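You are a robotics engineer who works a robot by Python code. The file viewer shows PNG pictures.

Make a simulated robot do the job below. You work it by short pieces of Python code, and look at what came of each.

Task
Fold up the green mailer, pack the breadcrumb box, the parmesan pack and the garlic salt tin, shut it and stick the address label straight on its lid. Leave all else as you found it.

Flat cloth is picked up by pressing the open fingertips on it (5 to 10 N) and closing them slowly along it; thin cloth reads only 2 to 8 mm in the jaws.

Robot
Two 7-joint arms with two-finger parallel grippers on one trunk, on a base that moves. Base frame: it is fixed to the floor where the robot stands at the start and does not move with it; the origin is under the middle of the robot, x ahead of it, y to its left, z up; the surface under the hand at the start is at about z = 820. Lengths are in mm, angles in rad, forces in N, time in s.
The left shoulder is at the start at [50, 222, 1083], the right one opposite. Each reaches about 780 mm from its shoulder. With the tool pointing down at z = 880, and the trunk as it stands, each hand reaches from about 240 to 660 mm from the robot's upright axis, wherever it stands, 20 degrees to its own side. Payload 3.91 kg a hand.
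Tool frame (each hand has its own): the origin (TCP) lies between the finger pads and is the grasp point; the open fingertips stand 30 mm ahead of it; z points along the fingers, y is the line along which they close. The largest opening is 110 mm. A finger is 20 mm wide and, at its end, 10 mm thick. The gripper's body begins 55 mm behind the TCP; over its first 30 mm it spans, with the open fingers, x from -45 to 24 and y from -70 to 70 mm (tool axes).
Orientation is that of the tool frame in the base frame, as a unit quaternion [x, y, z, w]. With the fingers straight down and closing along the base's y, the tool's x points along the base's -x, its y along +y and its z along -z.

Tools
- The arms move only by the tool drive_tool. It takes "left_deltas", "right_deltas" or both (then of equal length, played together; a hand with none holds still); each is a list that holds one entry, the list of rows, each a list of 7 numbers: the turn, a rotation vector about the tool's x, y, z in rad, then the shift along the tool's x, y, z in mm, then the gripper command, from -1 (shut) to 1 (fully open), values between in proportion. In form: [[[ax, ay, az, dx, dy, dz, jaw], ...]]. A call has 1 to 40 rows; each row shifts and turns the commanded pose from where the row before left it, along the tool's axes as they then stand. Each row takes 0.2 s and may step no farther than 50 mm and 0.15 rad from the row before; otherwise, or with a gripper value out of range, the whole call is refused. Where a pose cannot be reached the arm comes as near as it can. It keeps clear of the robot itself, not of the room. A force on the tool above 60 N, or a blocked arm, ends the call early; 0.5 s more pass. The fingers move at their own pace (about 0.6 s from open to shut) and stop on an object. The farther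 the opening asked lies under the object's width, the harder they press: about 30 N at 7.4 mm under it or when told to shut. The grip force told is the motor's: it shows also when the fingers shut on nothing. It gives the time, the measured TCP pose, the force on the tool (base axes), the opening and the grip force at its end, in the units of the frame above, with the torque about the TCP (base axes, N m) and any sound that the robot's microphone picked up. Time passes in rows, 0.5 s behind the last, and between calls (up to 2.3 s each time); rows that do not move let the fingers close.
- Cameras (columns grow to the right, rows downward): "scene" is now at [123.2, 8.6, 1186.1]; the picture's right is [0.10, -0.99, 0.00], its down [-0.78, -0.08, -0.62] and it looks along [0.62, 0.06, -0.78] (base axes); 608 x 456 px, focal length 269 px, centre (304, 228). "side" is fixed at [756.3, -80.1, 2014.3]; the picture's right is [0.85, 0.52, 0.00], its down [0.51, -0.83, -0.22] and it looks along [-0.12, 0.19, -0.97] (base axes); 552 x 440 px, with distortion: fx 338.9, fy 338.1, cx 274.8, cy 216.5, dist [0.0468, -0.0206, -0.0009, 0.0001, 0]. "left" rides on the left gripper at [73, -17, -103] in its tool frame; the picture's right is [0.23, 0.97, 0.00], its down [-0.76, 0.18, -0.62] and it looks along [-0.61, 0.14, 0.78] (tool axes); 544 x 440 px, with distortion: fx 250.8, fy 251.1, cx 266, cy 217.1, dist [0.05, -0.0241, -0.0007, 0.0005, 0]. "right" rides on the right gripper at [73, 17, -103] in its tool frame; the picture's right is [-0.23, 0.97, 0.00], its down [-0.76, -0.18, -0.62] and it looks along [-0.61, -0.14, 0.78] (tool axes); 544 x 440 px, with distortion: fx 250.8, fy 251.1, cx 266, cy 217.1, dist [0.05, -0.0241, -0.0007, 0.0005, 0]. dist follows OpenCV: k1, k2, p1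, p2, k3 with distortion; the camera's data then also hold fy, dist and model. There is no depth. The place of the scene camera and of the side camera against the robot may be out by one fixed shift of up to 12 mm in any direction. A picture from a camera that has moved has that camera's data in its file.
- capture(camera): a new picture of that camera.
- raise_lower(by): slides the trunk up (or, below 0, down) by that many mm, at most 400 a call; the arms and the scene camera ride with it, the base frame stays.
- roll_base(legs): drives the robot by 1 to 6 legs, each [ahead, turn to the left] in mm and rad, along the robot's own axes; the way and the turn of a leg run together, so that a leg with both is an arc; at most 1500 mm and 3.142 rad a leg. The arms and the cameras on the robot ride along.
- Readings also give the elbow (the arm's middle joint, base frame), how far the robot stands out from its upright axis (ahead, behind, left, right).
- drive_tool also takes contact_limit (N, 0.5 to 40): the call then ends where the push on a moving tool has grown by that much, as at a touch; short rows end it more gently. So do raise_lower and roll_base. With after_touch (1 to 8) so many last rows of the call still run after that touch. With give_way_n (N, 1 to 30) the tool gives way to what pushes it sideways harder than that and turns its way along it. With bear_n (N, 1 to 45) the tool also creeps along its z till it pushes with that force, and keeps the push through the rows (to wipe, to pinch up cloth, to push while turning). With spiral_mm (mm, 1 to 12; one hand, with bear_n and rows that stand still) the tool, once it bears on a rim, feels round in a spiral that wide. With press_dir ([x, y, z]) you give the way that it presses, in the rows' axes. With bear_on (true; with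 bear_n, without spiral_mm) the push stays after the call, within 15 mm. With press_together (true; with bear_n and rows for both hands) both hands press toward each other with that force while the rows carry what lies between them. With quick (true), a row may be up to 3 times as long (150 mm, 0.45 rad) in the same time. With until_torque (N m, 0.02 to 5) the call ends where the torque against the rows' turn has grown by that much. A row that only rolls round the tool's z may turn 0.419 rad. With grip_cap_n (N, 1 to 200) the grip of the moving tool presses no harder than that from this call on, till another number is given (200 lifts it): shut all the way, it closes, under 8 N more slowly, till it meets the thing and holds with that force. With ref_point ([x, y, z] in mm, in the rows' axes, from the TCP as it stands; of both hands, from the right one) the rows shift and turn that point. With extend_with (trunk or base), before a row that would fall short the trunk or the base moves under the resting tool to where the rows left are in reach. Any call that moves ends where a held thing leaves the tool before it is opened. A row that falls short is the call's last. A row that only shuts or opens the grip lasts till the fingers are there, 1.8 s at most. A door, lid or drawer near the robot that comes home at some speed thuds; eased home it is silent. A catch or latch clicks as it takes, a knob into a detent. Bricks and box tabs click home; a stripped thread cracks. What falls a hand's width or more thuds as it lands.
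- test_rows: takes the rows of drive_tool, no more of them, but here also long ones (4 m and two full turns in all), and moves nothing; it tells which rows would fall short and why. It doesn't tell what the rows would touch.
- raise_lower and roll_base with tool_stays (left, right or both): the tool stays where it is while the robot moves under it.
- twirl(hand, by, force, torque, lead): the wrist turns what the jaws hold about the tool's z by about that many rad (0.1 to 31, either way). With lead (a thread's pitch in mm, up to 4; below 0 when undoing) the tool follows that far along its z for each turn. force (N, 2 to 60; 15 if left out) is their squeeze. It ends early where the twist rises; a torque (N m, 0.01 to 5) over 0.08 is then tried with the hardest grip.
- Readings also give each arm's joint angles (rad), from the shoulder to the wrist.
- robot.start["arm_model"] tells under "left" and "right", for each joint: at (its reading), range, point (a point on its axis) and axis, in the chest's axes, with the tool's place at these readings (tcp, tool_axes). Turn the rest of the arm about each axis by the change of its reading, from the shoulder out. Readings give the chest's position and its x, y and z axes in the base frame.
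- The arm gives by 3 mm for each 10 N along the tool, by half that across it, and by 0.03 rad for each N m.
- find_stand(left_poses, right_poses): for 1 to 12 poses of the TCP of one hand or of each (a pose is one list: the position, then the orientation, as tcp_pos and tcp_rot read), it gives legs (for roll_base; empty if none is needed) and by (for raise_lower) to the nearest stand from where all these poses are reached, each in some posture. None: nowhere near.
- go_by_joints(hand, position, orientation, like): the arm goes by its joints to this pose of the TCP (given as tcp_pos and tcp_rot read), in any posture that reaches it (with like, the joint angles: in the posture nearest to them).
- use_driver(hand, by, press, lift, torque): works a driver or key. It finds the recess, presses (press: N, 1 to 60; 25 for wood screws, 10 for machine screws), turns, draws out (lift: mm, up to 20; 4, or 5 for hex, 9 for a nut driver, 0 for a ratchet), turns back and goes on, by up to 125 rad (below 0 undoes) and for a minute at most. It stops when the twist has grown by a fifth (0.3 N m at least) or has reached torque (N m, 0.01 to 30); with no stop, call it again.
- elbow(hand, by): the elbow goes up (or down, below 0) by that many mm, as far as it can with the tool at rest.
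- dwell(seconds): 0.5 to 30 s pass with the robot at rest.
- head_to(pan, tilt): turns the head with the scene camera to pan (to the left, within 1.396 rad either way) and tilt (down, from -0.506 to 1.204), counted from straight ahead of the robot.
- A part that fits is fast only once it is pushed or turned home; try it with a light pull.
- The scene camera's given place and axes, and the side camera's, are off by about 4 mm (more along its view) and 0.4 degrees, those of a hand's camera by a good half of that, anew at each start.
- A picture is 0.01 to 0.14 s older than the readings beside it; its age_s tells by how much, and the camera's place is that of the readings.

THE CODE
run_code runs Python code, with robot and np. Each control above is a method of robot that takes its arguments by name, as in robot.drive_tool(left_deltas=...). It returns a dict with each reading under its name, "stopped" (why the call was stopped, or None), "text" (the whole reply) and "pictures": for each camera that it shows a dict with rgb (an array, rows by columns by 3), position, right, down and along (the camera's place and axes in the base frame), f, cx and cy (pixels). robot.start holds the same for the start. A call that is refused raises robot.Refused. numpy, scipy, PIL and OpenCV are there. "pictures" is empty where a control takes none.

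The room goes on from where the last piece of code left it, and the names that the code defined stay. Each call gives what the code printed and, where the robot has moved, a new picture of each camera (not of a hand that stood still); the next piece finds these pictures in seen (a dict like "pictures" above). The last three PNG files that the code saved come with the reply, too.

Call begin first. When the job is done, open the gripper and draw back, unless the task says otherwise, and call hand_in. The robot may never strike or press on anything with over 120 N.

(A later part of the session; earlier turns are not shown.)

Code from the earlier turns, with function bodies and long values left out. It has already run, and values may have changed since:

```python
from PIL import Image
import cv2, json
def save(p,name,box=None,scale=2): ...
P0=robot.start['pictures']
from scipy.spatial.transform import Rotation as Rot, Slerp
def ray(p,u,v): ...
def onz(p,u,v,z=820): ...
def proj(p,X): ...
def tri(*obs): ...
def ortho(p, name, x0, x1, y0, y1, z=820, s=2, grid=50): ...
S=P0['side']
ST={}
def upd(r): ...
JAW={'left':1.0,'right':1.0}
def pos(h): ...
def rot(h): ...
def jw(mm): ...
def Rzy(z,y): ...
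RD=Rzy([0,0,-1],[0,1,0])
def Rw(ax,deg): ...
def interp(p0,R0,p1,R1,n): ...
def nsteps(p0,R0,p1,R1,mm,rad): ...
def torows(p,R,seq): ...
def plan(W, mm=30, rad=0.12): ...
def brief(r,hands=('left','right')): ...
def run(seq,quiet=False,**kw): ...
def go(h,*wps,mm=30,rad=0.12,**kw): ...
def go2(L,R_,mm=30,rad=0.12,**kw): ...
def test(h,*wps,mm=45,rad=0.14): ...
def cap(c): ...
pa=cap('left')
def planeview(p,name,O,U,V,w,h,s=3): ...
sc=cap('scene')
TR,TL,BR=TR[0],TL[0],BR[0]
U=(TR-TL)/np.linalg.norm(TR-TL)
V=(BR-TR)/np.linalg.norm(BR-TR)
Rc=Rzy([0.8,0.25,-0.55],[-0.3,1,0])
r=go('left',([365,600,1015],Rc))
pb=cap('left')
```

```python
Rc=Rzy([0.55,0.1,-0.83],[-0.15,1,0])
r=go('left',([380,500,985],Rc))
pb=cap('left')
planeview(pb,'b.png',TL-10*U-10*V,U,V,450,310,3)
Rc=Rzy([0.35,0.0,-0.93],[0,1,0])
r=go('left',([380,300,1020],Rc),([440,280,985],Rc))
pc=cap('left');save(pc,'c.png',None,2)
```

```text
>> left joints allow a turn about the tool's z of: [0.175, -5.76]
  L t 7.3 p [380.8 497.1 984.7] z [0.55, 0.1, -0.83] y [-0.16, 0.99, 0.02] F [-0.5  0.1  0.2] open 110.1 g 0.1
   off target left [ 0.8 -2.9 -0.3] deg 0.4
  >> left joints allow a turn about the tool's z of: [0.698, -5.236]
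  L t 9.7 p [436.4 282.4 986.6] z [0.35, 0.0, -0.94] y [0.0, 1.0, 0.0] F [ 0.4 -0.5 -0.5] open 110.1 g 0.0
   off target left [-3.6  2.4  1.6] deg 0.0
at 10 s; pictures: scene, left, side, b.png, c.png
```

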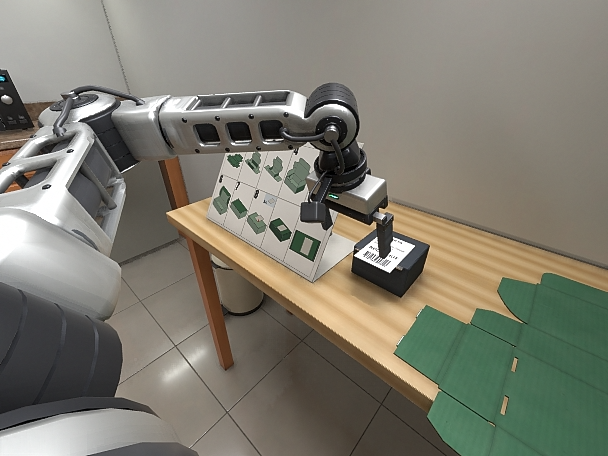

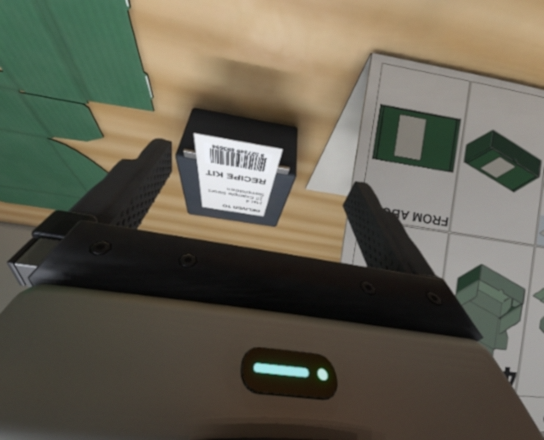

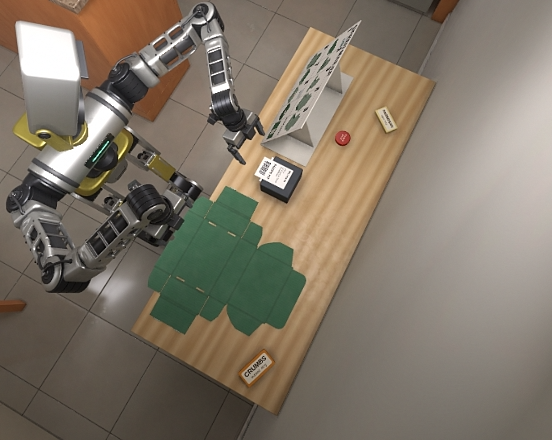

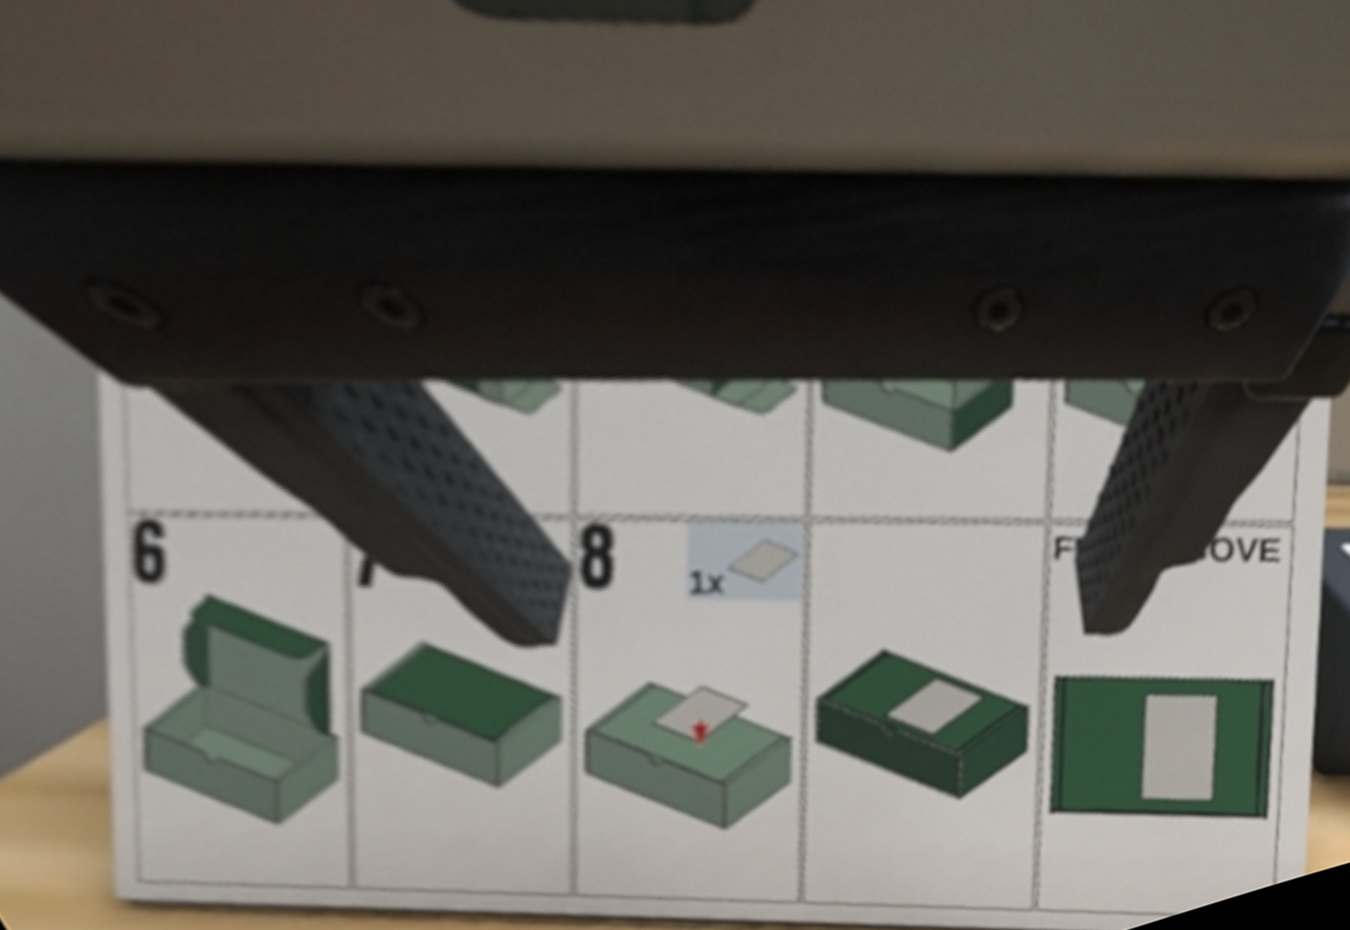

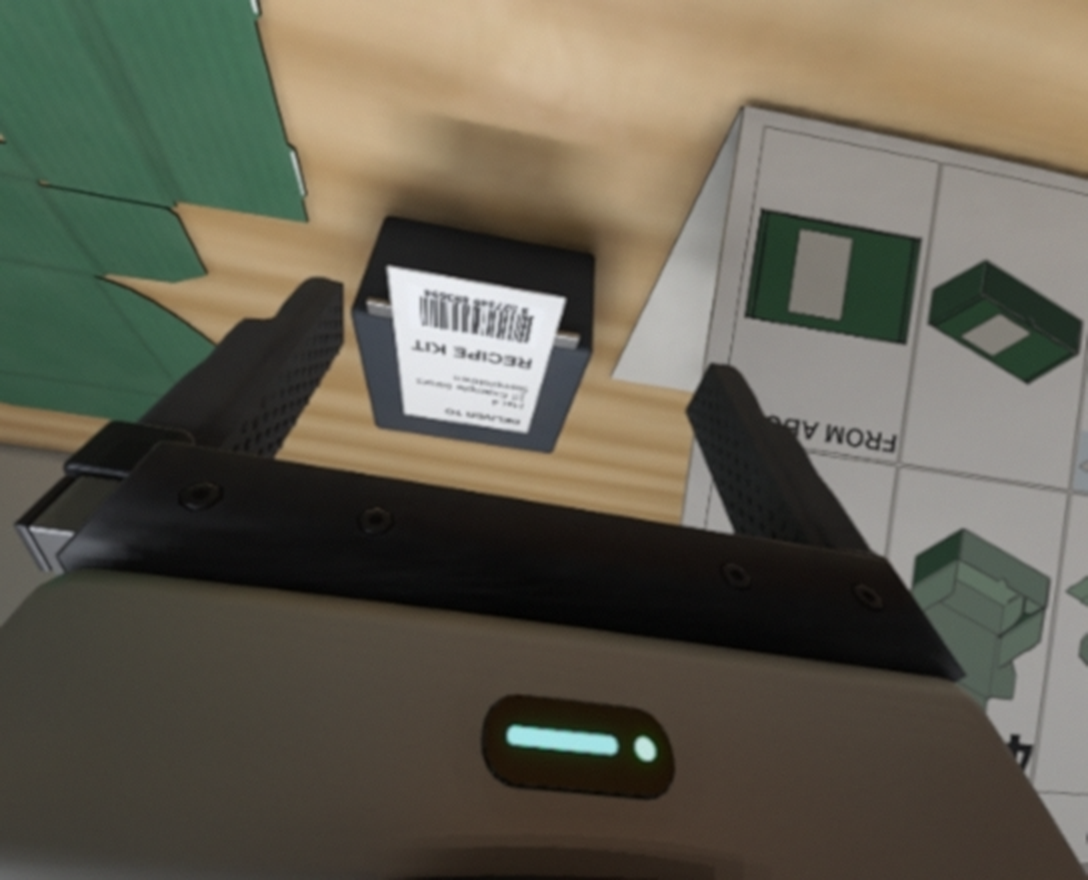

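```python
CARD=pb
upd(robot.head_to(pan=-0.2,tilt=0.85))
Rl=Rzy([0.3,0.0,-0.95],[0,1,0])
r=go2([([440,200,1020],Rl),([500,90,980],Rl)],[([450,-200,1050],Rl),([510,-260,980],Rl)])
pl=cap('left');pr=cap('right');ps=cap('scene')
ortho(pl,'a.png',320,700,-120,220,z=822,s=3,grid=20)
ortho(pr,'b.png',320,700,-420,-80,z=822,s=3,grid=20)
```

```text
>> left joints allow a turn about the tool's z of: [1.047, -4.887]
  >> right joints allow a turn about the tool's z of: [5.236, -0.524]
  L t 14.0 p [501.1  88.9 979.8] z [0.31, 0.0, -0.95] y [0.0, 1.0, 0.0] F [-0.3  0.3  0.4] open 110.1 g 0.0
  R t 14.0 p [ 508.4 -263.6  977.9] z [0.3, 0.0, -0.95] y [-0.0, 1.0, -0.0] F [-0.7  0.8  1. ] open 110.3 g 0.1
   off target right [-1.6 -3.6 -2.1] deg 0.2
at 14 s; pictures: scene, right, left, side, a.png, b.png
```

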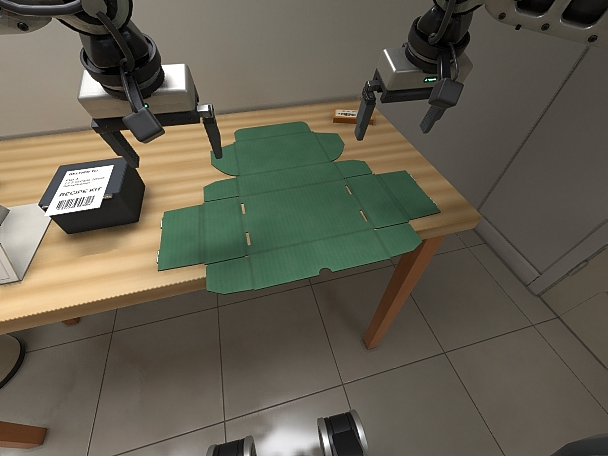

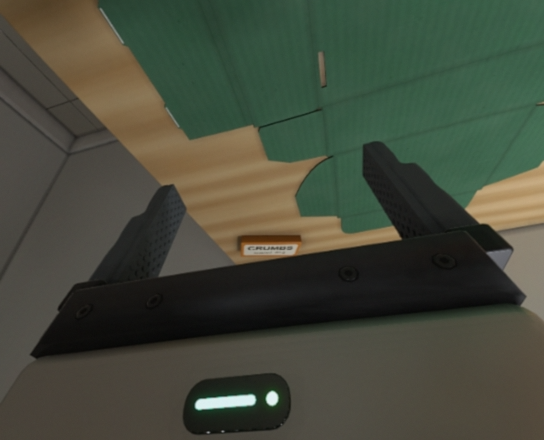

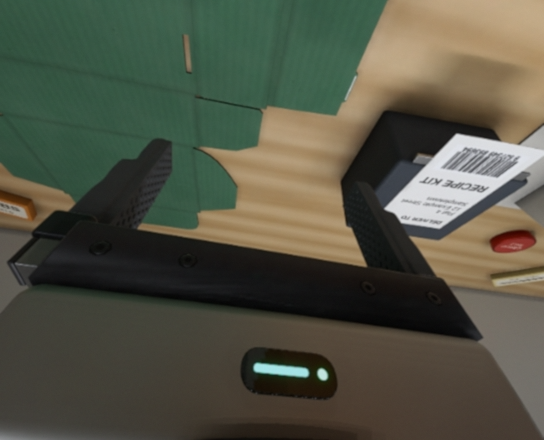

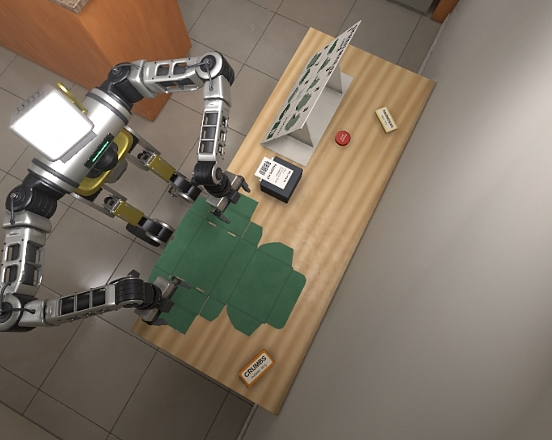

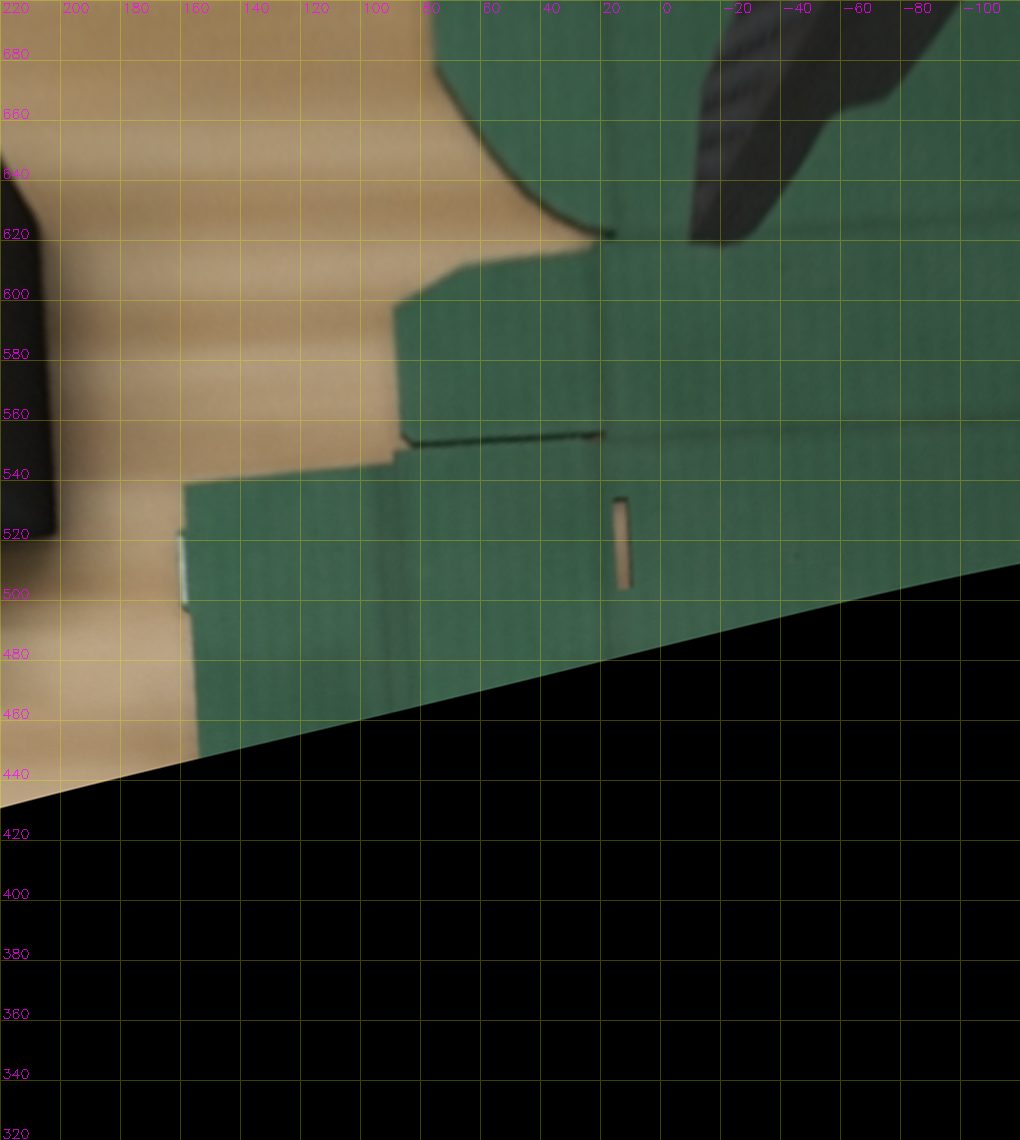

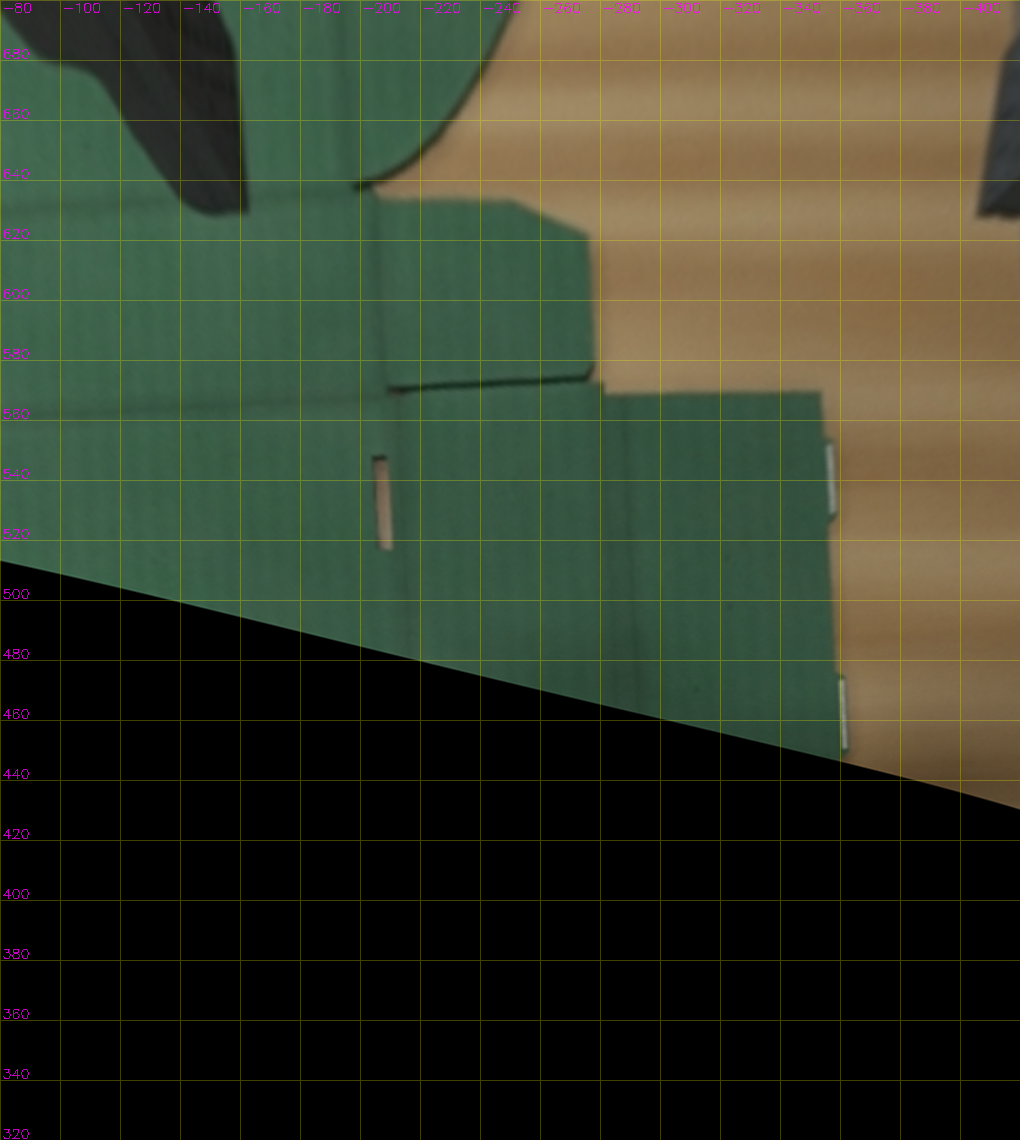

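```python
r=go2([([410,90,980],RD)],[([420,-260,980],RD)])
pl2=cap('left');pr2=cap('right');ps2=cap('scene');pside2=cap('side')
ortho(pl2,'a.png',320,700,-120,220,z=822,s=3,grid=20)
ortho(pr2,'b.png',320,700,-420,-80,z=822,s=3,grid=20)
r=go('right',([610,-330,900],RD,0))
r=go('right',([610,-330,862],RD,0))
r=go('right',([610,-330,842],RD,0),mm=2,contact_limit=3)
r=upd(robot.dwell(seconds=1));brief(r,['right'])
pst=cap('scene');psidet=cap('side');ptouch=pos('right');prt=cap('right')
save(prt,'c.png')
```

```text
>> left joints allow a turn about the tool's z of: [1.047, -5.411]
  >> right joints allow a turn about the tool's z of: [5.236, -0.698]
  L t 15.3 p [410.1  91.5 980.7] z [-0.0, -0.0, -1.0] y [-0.0, 1.0, -0.0] F [-0.2 -1.  -0.3] open 110.1 g 0.1
  R t 15.3 p [ 420.7 -255.9  983.2] z [0.01, -0.0, -1.0] y [-0.0, 1.0, -0.0] F [0.8 0.5 1.1] open 110.3 g 0.0
   off target right [0.7 4.1 3.2] deg 0.6
  >> right joints allow a turn about the tool's z of: [5.934, 0.0]
  R t 17.8 p [ 608.  -331.8  896.6] z [-0.01, 0.0, -1.0] y [0.01, 1.0, 0.0] F [ 0.6 -0.6  0.8] open 0.0 g 21.9
   off target right [-2.  -1.8 -3.4] deg 0.5
  >> right hand out of reach, approached as far as the arm can: row 1 (row 1: joint 7 at its end (1 is at the shoulder); short by 9.0 mm and 0.017 rad)
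  >> right joints allow a turn about the tool's z of: [5.934, 0.0]
  R t 19.1 p [ 607.3 -332.1  887.4] z [-0.01, 0.0, -1.0] y [0.01, 1.0, 0.0] F [ 0.4 -0.3 -0.5] open 0.0 g 22.1
   off target right [-2.7 -2.1 25.4] deg 0.5
STOPPED: stopped in row 22 (right hand): the force on the tool changed by as much as was asked; the commanded pose now lies on the row's line, as far along as the tool got
  >> right joints allow a turn about the tool's z of: [5.934, 0.0]
  >> stopped in row 22 (right hand): the force on the tool changed by as much as was asked; the commanded pose now lies on the row's line, as far along as the tool got
  R t 24.1 p [ 609.1 -331.8  849.7] z [0.0, -0.0, -1.0] y [0.01, 1.0, -0.0] F [0.3 0.  0.4] open 0.0 g 22.3
   off target right [-0.9 -1.8  7.7] deg 0.5
  R t 25.1 p [ 609.  -332.   849.7] z [0.0, -0.0, -1.0] y [0.01, 1.0, -0.0] F [0.2 0.8 0.4] open 0.0 g 22.1
at 25 s; pictures: scene, right, left, side, a.png, b.png, c.png
```

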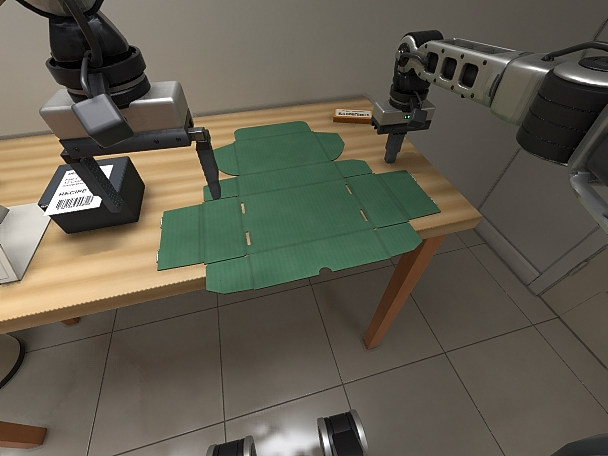

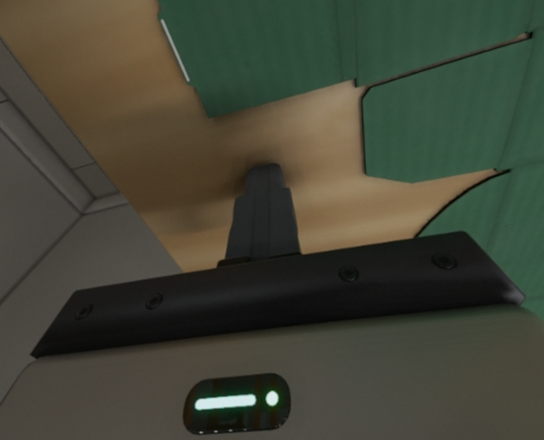

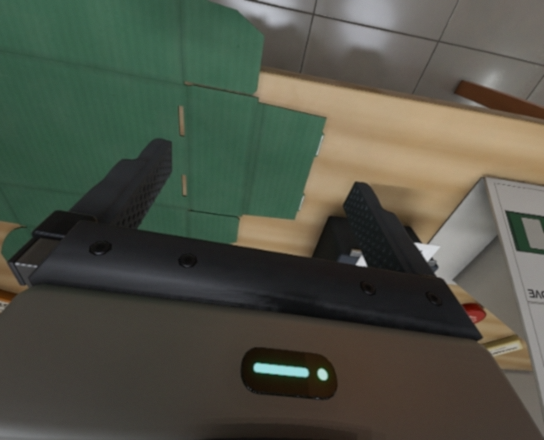

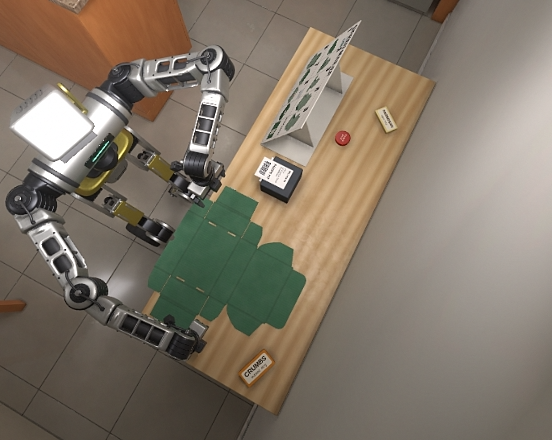

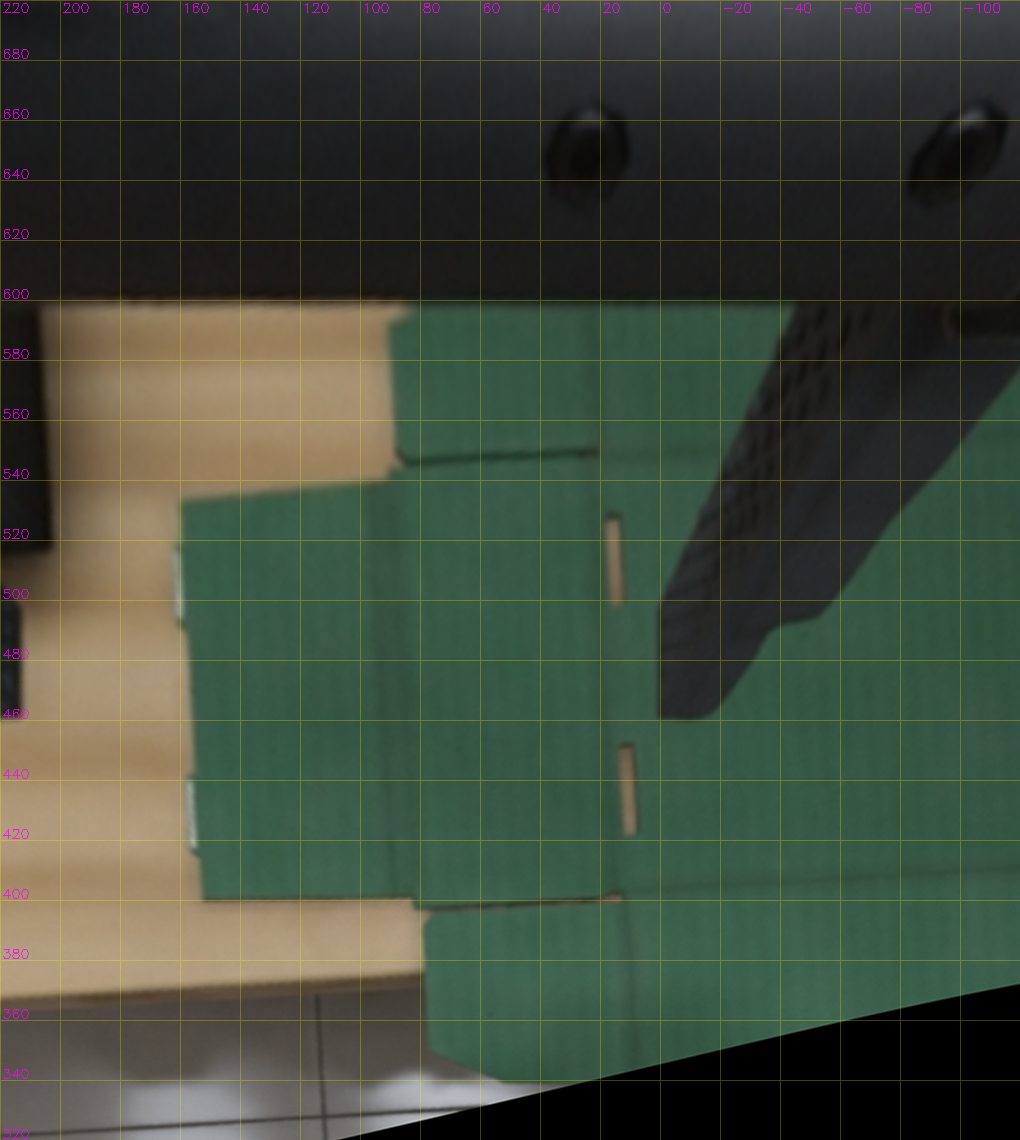

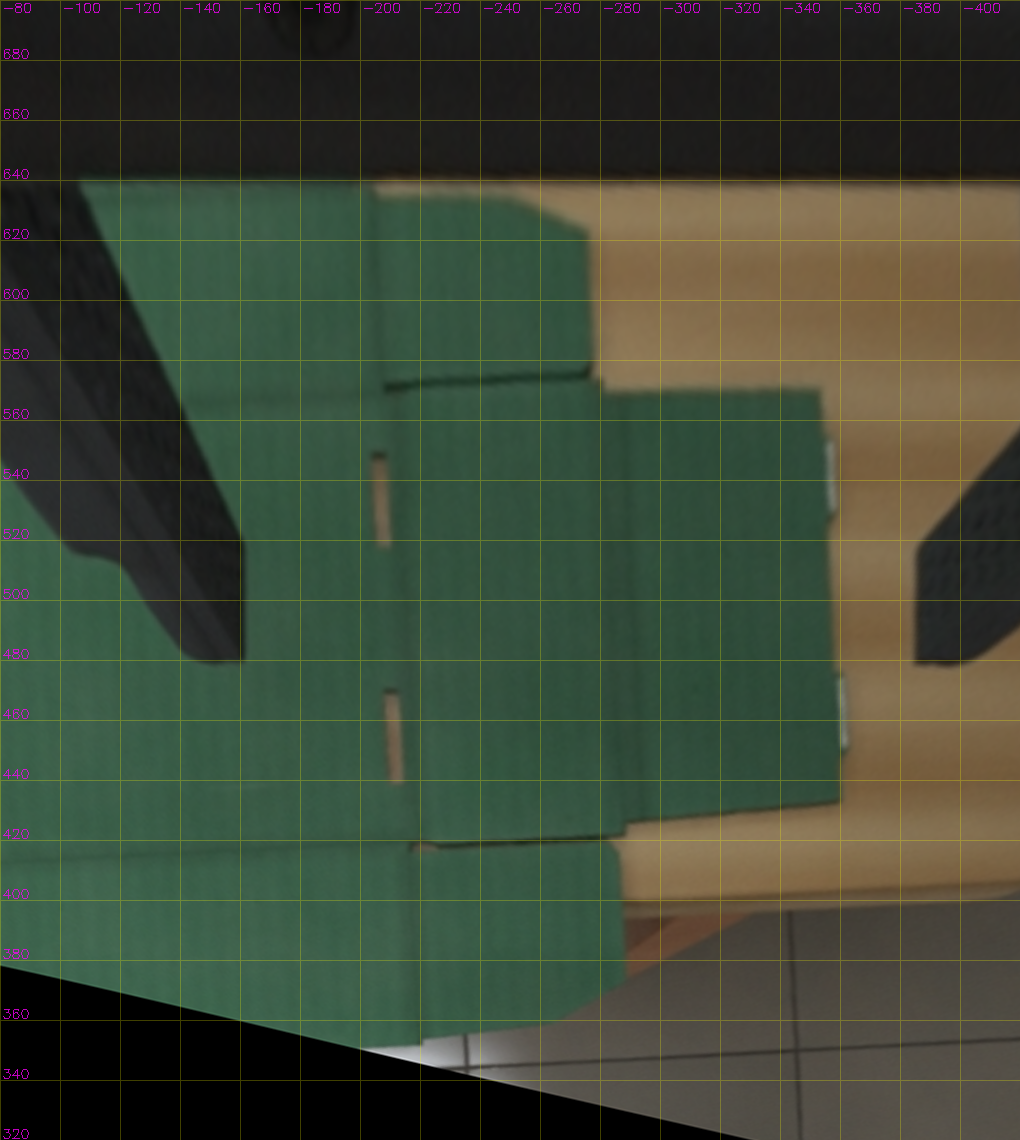

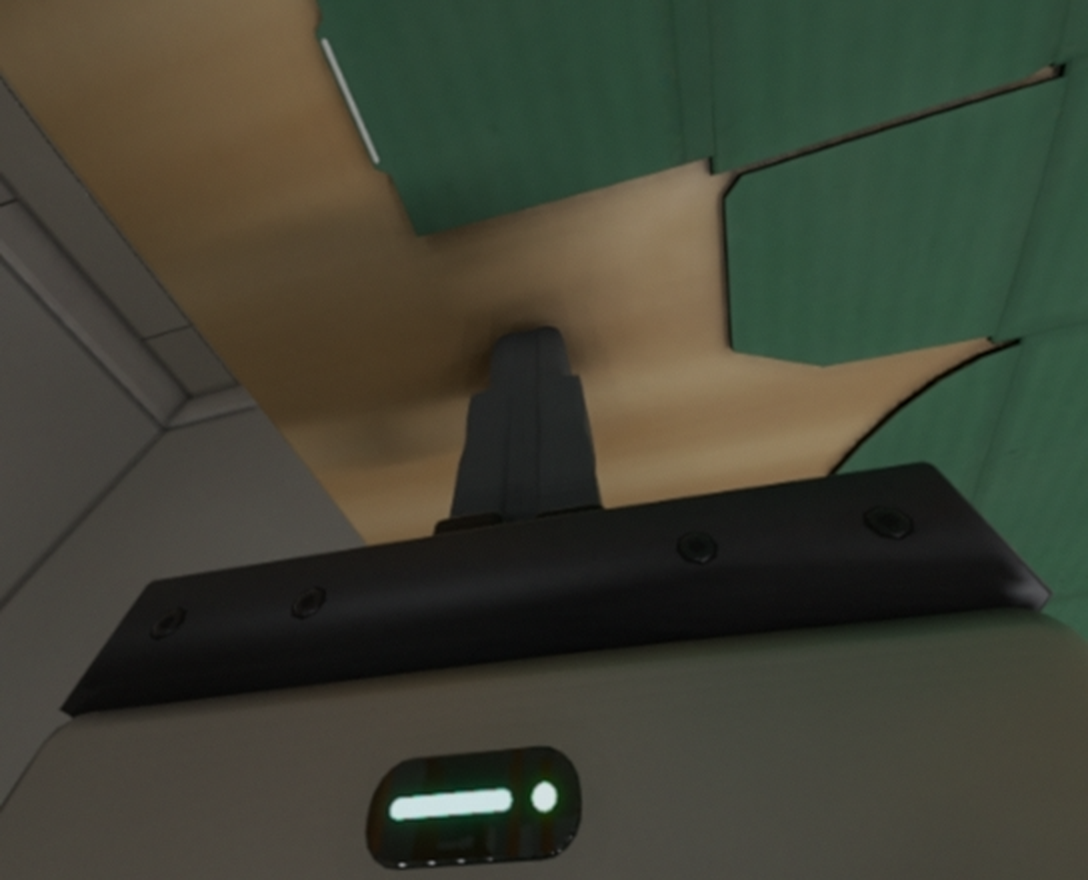

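```python
TZ=819.7
def raw(h,rows,**kw):
    r=upd(robot.drive_tool(**{h+'_deltas':[rows]},**kw));return r
for rows in ([[0,0,0,0,0,-30,-1]]*3,[[0,0,0,0,0,0,-1]]*2,[[0,0,0,30,0,0,-1]]*4,[[0,0,0,0,0,0,-1]]*2,[[0,0,0,0,30,0,-1]]*4,[[0,0,0,0,0,0,-1]]*2,[[0,0,0,0,-30,0,-1]]*4,[[0,0,0,0,0,0,-1]]*2):
    r=raw('right',rows);print(rows[0][3:6],len(rows),pos('right'),ST['right_tcp_rot'],ST['chest position'],ST['t'])
AM=robot.start['arm_model']
def fk(h,q,chest=None):
    m=AM[h];T=np.eye(4);pts=[];axs=[]
    for i in range(7):
        a=np.array(m['axis'][i]);a=a/np.linalg.norm(a);p=np.array(m['point'][i])
        pts.append(T[:3,:3]@p+T[:3,3]);axs.append(T[:3,:3]@a)
        Ri=Rot.from_rotvec(a*(q[i]-m['at'][i])).as_matrix()
        Ti=np.eye(4);Ti[:3,:3]=Ri;Ti[:3,3]=p-Ri@p
        T=T@Ti
    p=T[:3,:3]@np.array(m['tcp'])+T[:3,3];R=T[:3,:3]@np.array(m['tool_axes']).T
    if chest is None: chest=(np.array(ST['chest position']),np.array(ST['chest axes']).T)
    c,A=chest
    return c+A@p,A@R,np.array(pts)@A.T+c,np.array(axs)@A.T
for h in('left','right'):
    p,R,pts,_=fk(h,ST[h+'_joint angles']);print(h,p,pos(h),pts[3],ST[h+'_elbow'],ST[h+'_joint angles'])
```

```text
[0, 0, -30] 3 [ 610.6 -329.2  938.7] [0.004, 1.0, -0.002, 0.0] [-0.2, -0.3, 1082.9] 26.8
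[0, 0, 0] 2 [ 610.1 -329.   937.9] [0.003, 1.0, -0.002, 0.001] [-0.3, -0.3, 1082.9] 27.3
[30, 0, 0] 4 [ 491.2 -328.7  938.8] [0.003, 1.0, -0.003, 0.002] [0.4, 1.2, 1086.7] 28.6
[0, 0, 0] 2 [ 491.2 -329.   938.9] [0.003, 1.0, -0.002, 0.0] [0.3, 1.1, 1086.7] 29.1
[0, 30, 0] 4 [ 489.7 -208.5  939.5] [0.003, 1.0, -0.003, 0.001] [0.5, -2.1, 1087.8] 30.4
[0, 0, 0] 2 [ 490.  -208.2  939.3] [0.003, 1.0, -0.002, 0.001] [0.6, -1.9, 1087.8] 30.9
[0, -30, 0] 4 [ 491.1 -328.6  940.9] [0.003, 1.0, -0.002, 0.001] [0.6, -1.9, 1087.8] 32.6
[0, 0, 0] 2 [ 491.1 -328.6  941. ] [0.003, 1.0, -0.002, 0.001] [0.6, -1.9, 1087.8] 33.1
left [411.2  89.1 981.9] [410.   91.5 980.8] [ 299.   355.5 1182.8] [299.4, 356.6, 1185.7] [1.95, 0.536, -1.754, 1.812, -1.25, 1.508, -1.906]
right [ 491.1 -330.   940.6] [ 491.1 -328.6  941. ] [ 235.  -458.3 1097.6] [233.4, -455.7, 1101.4] [1.616, 0.97, -1.496, 1.504, -1.555, 1.686, -2.601]
at 33 s; pictures: scene, right, side
```

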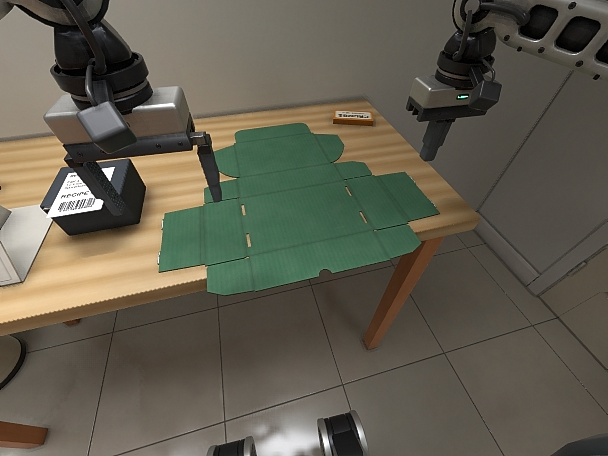

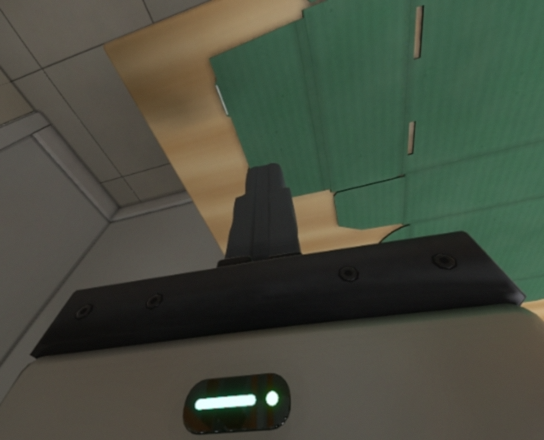

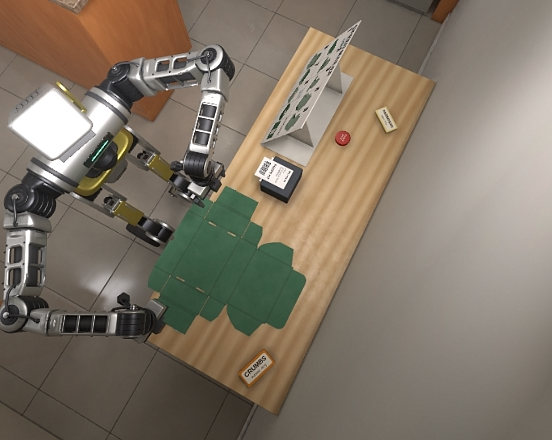

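```python
from scipy.optimize import least_squares
from scipy.ndimage import map_coordinates
G=dict(D=75.,W=117.,We=113.7,H=68.,S=7.,I=65.,E=69.,L=145.,Wl=107.,Wg=57.,T=58.,Wt=101.)
def panels(G):
    D,W,We,H,S_,I,E,L,Wl,Wg,T,Wt=[G[k] for k in 'D W We H S I E L Wl Wg T Wt'.split()]
    P={}
    # name: (parent, hinge point, hinge axis (positive folds up), outline)
    P['base']=(None,None,None,[(-D,-W),(D,-W),(D,W),(-D,W)])
    P['F']=('base',(-D,0),(0,1),[(-D,-We),(-D-H,-We),(-D-H,We),(-D,We)])
    P['B']=('base',(D,0),(0,-1),[(D,-We),(D+H,-We),(D+H,We),(D,We)])
    b=D+H
    P['lid']=('B',(b,0),(0,-1),[(b,-Wl),(b+L,-Wl),(b+L,Wl),(b,Wl)])
    c=b+L
    P['tuck']=('lid',(c,0),(0,-1),[(c,-Wt),(c+T-16,-Wt),(c+T-5,-Wt+5),(c+T,-Wt+16),(c+T,Wt-16),(c+T-5,Wt-5),(c+T-16,Wt),(c,Wt)])
    for n,s in(('l',1),('r',-1)):
        P['o'+n]=('base',(0,s*W),(s,0),[(-D,s*W),(-D,s*(W+H)),(D,s*(W+H)),(D,s*W)])
        P['s'+n]=('o'+n,(0,s*(W+H)),(s,0),[(-D+3.5,s*(W+H)),(-D+3.5,s*(W+H+S_)),(D-3.5,s*(W+H+S_)),(D-3.5,s*(W+H))])
        P['i'+n]=('s'+n,(0,s*(W+H+S_)),(s,0),[(-D+3.5,s*(W+H+S_)),(-D+7,s*(W+H+S_+I)),(D-7,s*(W+H+S_+I)),(D-3.5,s*(W+H+S_))])
        for m,t in(('F',-1),('B',1)):
            P['e'+m+n]=(m,(0,s*We),(s,0),[(t*(D+2.5),s*We),(t*(D+2.5),s*(We+E-3)),(t*(D+5.5),s*(We+E)),(t*(D+H-19),s*(We+E)),(t*(D+H-5),s*(We+E-24)),(t*(D+H-2),s*We)])
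        P['w'+n]=('lid',(0,s*Wl),(s,0),[(b+2,s*Wl),(b+5,s*(Wl+13)),(b+16,s*(Wl+29)),(b+34,s*(Wl+43)),(b+59,s*(Wl+Wg)),(b+L-28,s*(Wl+Wg)),(b+L-8,s*Wl)])
    return P
BOX=dict(x=485.7,y=-98.7,th=3.3)
def boxT(B=None):
    B=B or BOX
    T=np.eye(4);T[:3,:3]=Rw('z',B['th']);T[:3,3]=[B['x'],B['y'],TZ+0.8+B.get('dz',0)];return T
def frames(ang,B=None,G_=None):
    P=panels(G_ or G);Ts={}
    for n,(par,hp,ax,ol) in P.items():
        if par is None: Ts[n]=boxT(B);continue
        Ti=np.eye(4);Ri=Rw([ax[0],ax[1],0],ang.get(n,0));p=np.array([hp[0],hp[1],0.]);Ti[:3,:3]=Ri;Ti[:3,3]=p-Ri@p
        Ts[n]=Ts[par]@Ti
    return P,Ts
def polys(ang,B=None,G_=None):
    P,Ts=frames(ang,B,G_)
    return {n:(np.array([[a,b,0,1] for a,b in P[n][3]])@Ts[n].T)[:,:3] for n in P}
def overlay(p,name,ang,B=None,scale=2,box=None,only=None):
    im=cv2.resize(np.asarray(p['rgb']).astype(np.uint8),None,fx=scale,fy=scale,interpolation=cv2.INTER_CUBIC)
    for n,Q in polys(ang,B).items():
        if only and n not in only: continue
        Q=np.vstack([Q,Q[:1]]);Q=np.vstack([np.linspace(Q[i],Q[i+1],6) for i in range(len(Q)-1)])
        dz=(Q-p['position'])@p['along']
        if dz.min()<20: continue
        uv=(proj(p,Q)+0.5)*scale-0.5
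        cv2.polylines(im,[np.round(uv*16).astype(np.int32)],False,(255,60,255),1,cv2.LINE_AA,4)
    if box: im=im[int(box[1]*scale):int(box[3]*scale),int(box[0]*scale):int(box[2]*scale)]
    if name: Image.fromarray(im).save(name)
    return im
CAL={c:np.zeros(6) for c in('left','right','scene','side')}
def fix(p,c,v=None):
    v=CAL[c] if v is None else v
    A=np.stack([p['right'],p['down'],p['along']],1)
    u_,_,vt=np.linalg.svd(A);A=u_@vt
    q=dict(p);q['position']=np.array(p['position'])+(A@v[:3] if c in('left','right') else v[:3])
    A2=A@Rot.from_rotvec(np.radians(v[3:])).as_matrix()
    q['right'],q['down'],q['along']=A2[:,0],A2[:,1],A2[:,2];return q
def green(p):
    a=np.asarray(p['rgb']).astype(float);return (a[...,1]-a[...,0])
def outline_samples(G_):
    P=panels(G_);out=[]
    segs={'F':[1],'tuck':[0,3,6],'il':[0,1,2],'ir':[0,1,2],'wl':[4,5],'wr':[4,5],'eFl':[2],'eFr':[2],'eBl':[2],'eBr':[2]}
    for n,ss in segs.items():
        Q=np.array(P[n][3],float);c=Q.mean(0)
        for i in ss:
            a,b=Q[i],Q[(i+1)%len(Q)];d=(b-a)/np.linalg.norm(b-a);nn=np.array([d[1],-d[0]])
            if nn@(a-c)<0: nn=-nn
            ts=[.15,.3,.5,.7,.85]
            if n[0]=='i' and i==1: ts=[.05,.4,.5,.6,.95]
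            if n=='F': ts=[.05,.15,.3,.4,.6,.7,.85,.95]
            for t in ts: out.append((*(a+(b-a)*t),*nn))
    return np.array(out)
views=[(P0['scene'],'scene'),(ps,'scene'),(sc,'scene'),(pside2,'side'),(P0['side'],'side'),(P0['right'],'right'),(P0['left'],'left'),(pl,'left'),(pr,'right'),(pl2,'left'),(pr2,'right'),(prt,'right'),(pc,'left')]
CAL['scene'][:3]=[0,-10,0];CAL['side'][:3]=[3,-10,0]
def toW(B,uv,z=0.7):
    return (np.c_[uv,np.full(len(uv),z),np.ones(len(uv))]@boxT(B).T)[:,:3]
gk=['H','I','E','L','Wg','T','Wt','D']
for it in range(4):
    obs=[];O=outline_samples(G)
    for vi,(p,c) in enumerate(views):
        q=fix(p,c);g=green(p);rgb=np.asarray(p['rgb']).astype(float)
        for k,o in enumerate(O):
            ts=np.linspace(-9,9,37);X=toW(BOX,o[:2]+ts[:,None]*o[2:])
            cc=(X-q['position']);z=cc@q['along']
            if z.min()<30 or (np.linalg.norm(cc,axis=1)/z).max()>1.75: continue
            uv=proj(q,X)
            if uv.min()<2 or uv[:,0].max()>g.shape[1]-3 or uv[:,1].max()>g.shape[0]-3: continue
            val=map_coordinates(g,[uv[:,1],uv[:,0]],order=1)
            a,b=val[:4].mean(),val[-4:].mean()
            if a<18 or b>(-15 if k>=8 else 3): continue
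            i=np.argmax(val<(a+b)/2)
            f=(val[i-1]-(a+b)/2)/(val[i-1]-val[i]);obs.append((vi,k,uv[i-1]+(uv[i]-uv[i-1])*f))
    def unpack(x):
        B=dict(x=x[0],y=x[1],th=x[2]);G_=dict(G);G_.update(dict(zip(gk,x[3:3+len(gk)])))
        return B,G_,{c:x[3+len(gk)+6*i:9+len(gk)+6*i] for i,c in enumerate(CAL)}
    def res(x):
        B,G_,Cc=unpack(x);O=outline_samples(G_);out=[]
        X0=toW(B,O[:,:2]);X1=toW(B,O[:,:2]+np.c_[-O[:,3],O[:,2]])
        for vi,(p,c) in enumerate(views):
            ob=[o for o in obs if o[0]==vi]
            if not ob: continue
            q=fix(p,c,Cc[c]);ks=[o[1] for o in ob];m=np.array([o[2] for o in ob])
            a=proj(q,X0[ks]);d=proj(q,X1[ks])-a;d/=np.linalg.norm(d,axis=1)[:,None]
            out+=list(((m-a)[:,0]*d[:,1]-(m-a)[:,1]*d[:,0])/0.6)
        for c in CAL: out+=list(Cc[c][:3]/(1.5 if c in('left','right') else 9))+list(Cc[c][3:]/(0.25 if c in('left','right') else 0.4))
        out+=[(G_['D']-75)/0.5,(G_['H']-68)/0.7]
        return np.array(out)
    x0=np.r_[BOX['x'],BOX['y'],BOX['th'],[G[k] for k in gk],np.concatenate([CAL[c] for c in CAL])]
    s=least_squares(res,x0,loss='soft_l1');BOX,G,CAL=unpack(s.x)
    print(len(obs),np.median(np.abs(s.fun))*0.6)
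print(BOX,{k:round(float(v),1) for k,v in G.items()},{c:np.round(v,2).tolist() for c,v in CAL.items()})
overlay(fix(P0['scene'],'scene'),'a.png',{},scale=3.5,box=(200,80,580,300))
overlay(fix(prt,'right'),'b.png',{})
overlay(fix(pl2,'left'),'c.png',{})
print(proj(fix(pst,'scene'),ptouch-[0,0,30]),proj(fix(psidet,'side'),ptouch-[0,0,30]))
```

```text
622 0.14382123899663882
642 0.13658562708854116
645 0.13702742162383638
647 0.13187659410895183
{'x': np.float64(484.7896509611523), 'y': np.float64(-98.8276369072509), 'th': np.float64(3.116469078059923)} {'D': 75.2, 'W': 117.0, 'We': 113.7, 'H': 67.0, 'S': 7.0, 'I': 66.1, 'E': 68.9, 'L': 146.2, 'Wl': 107.0, 'Wg': 56.7, 'T': 61.3, 'Wt': 99.9} {'left': [-0.52, 1.63, -5.39, -0.26, 0.13, 0.29], 'right': [0.8, -2.17, 0.42, 0.12, -0.07, -0.05], 'scene': [1.09, -5.45, -6.68, 0.46, 0.66, 0.21], 'side': [2.37, -6.47, -1.92, -0.13, 0.08, 0.35]}
[[389.3 160.8]] [[198.2 335.2]]
at 33 s; pictures: a.png, b.png, c.png
```

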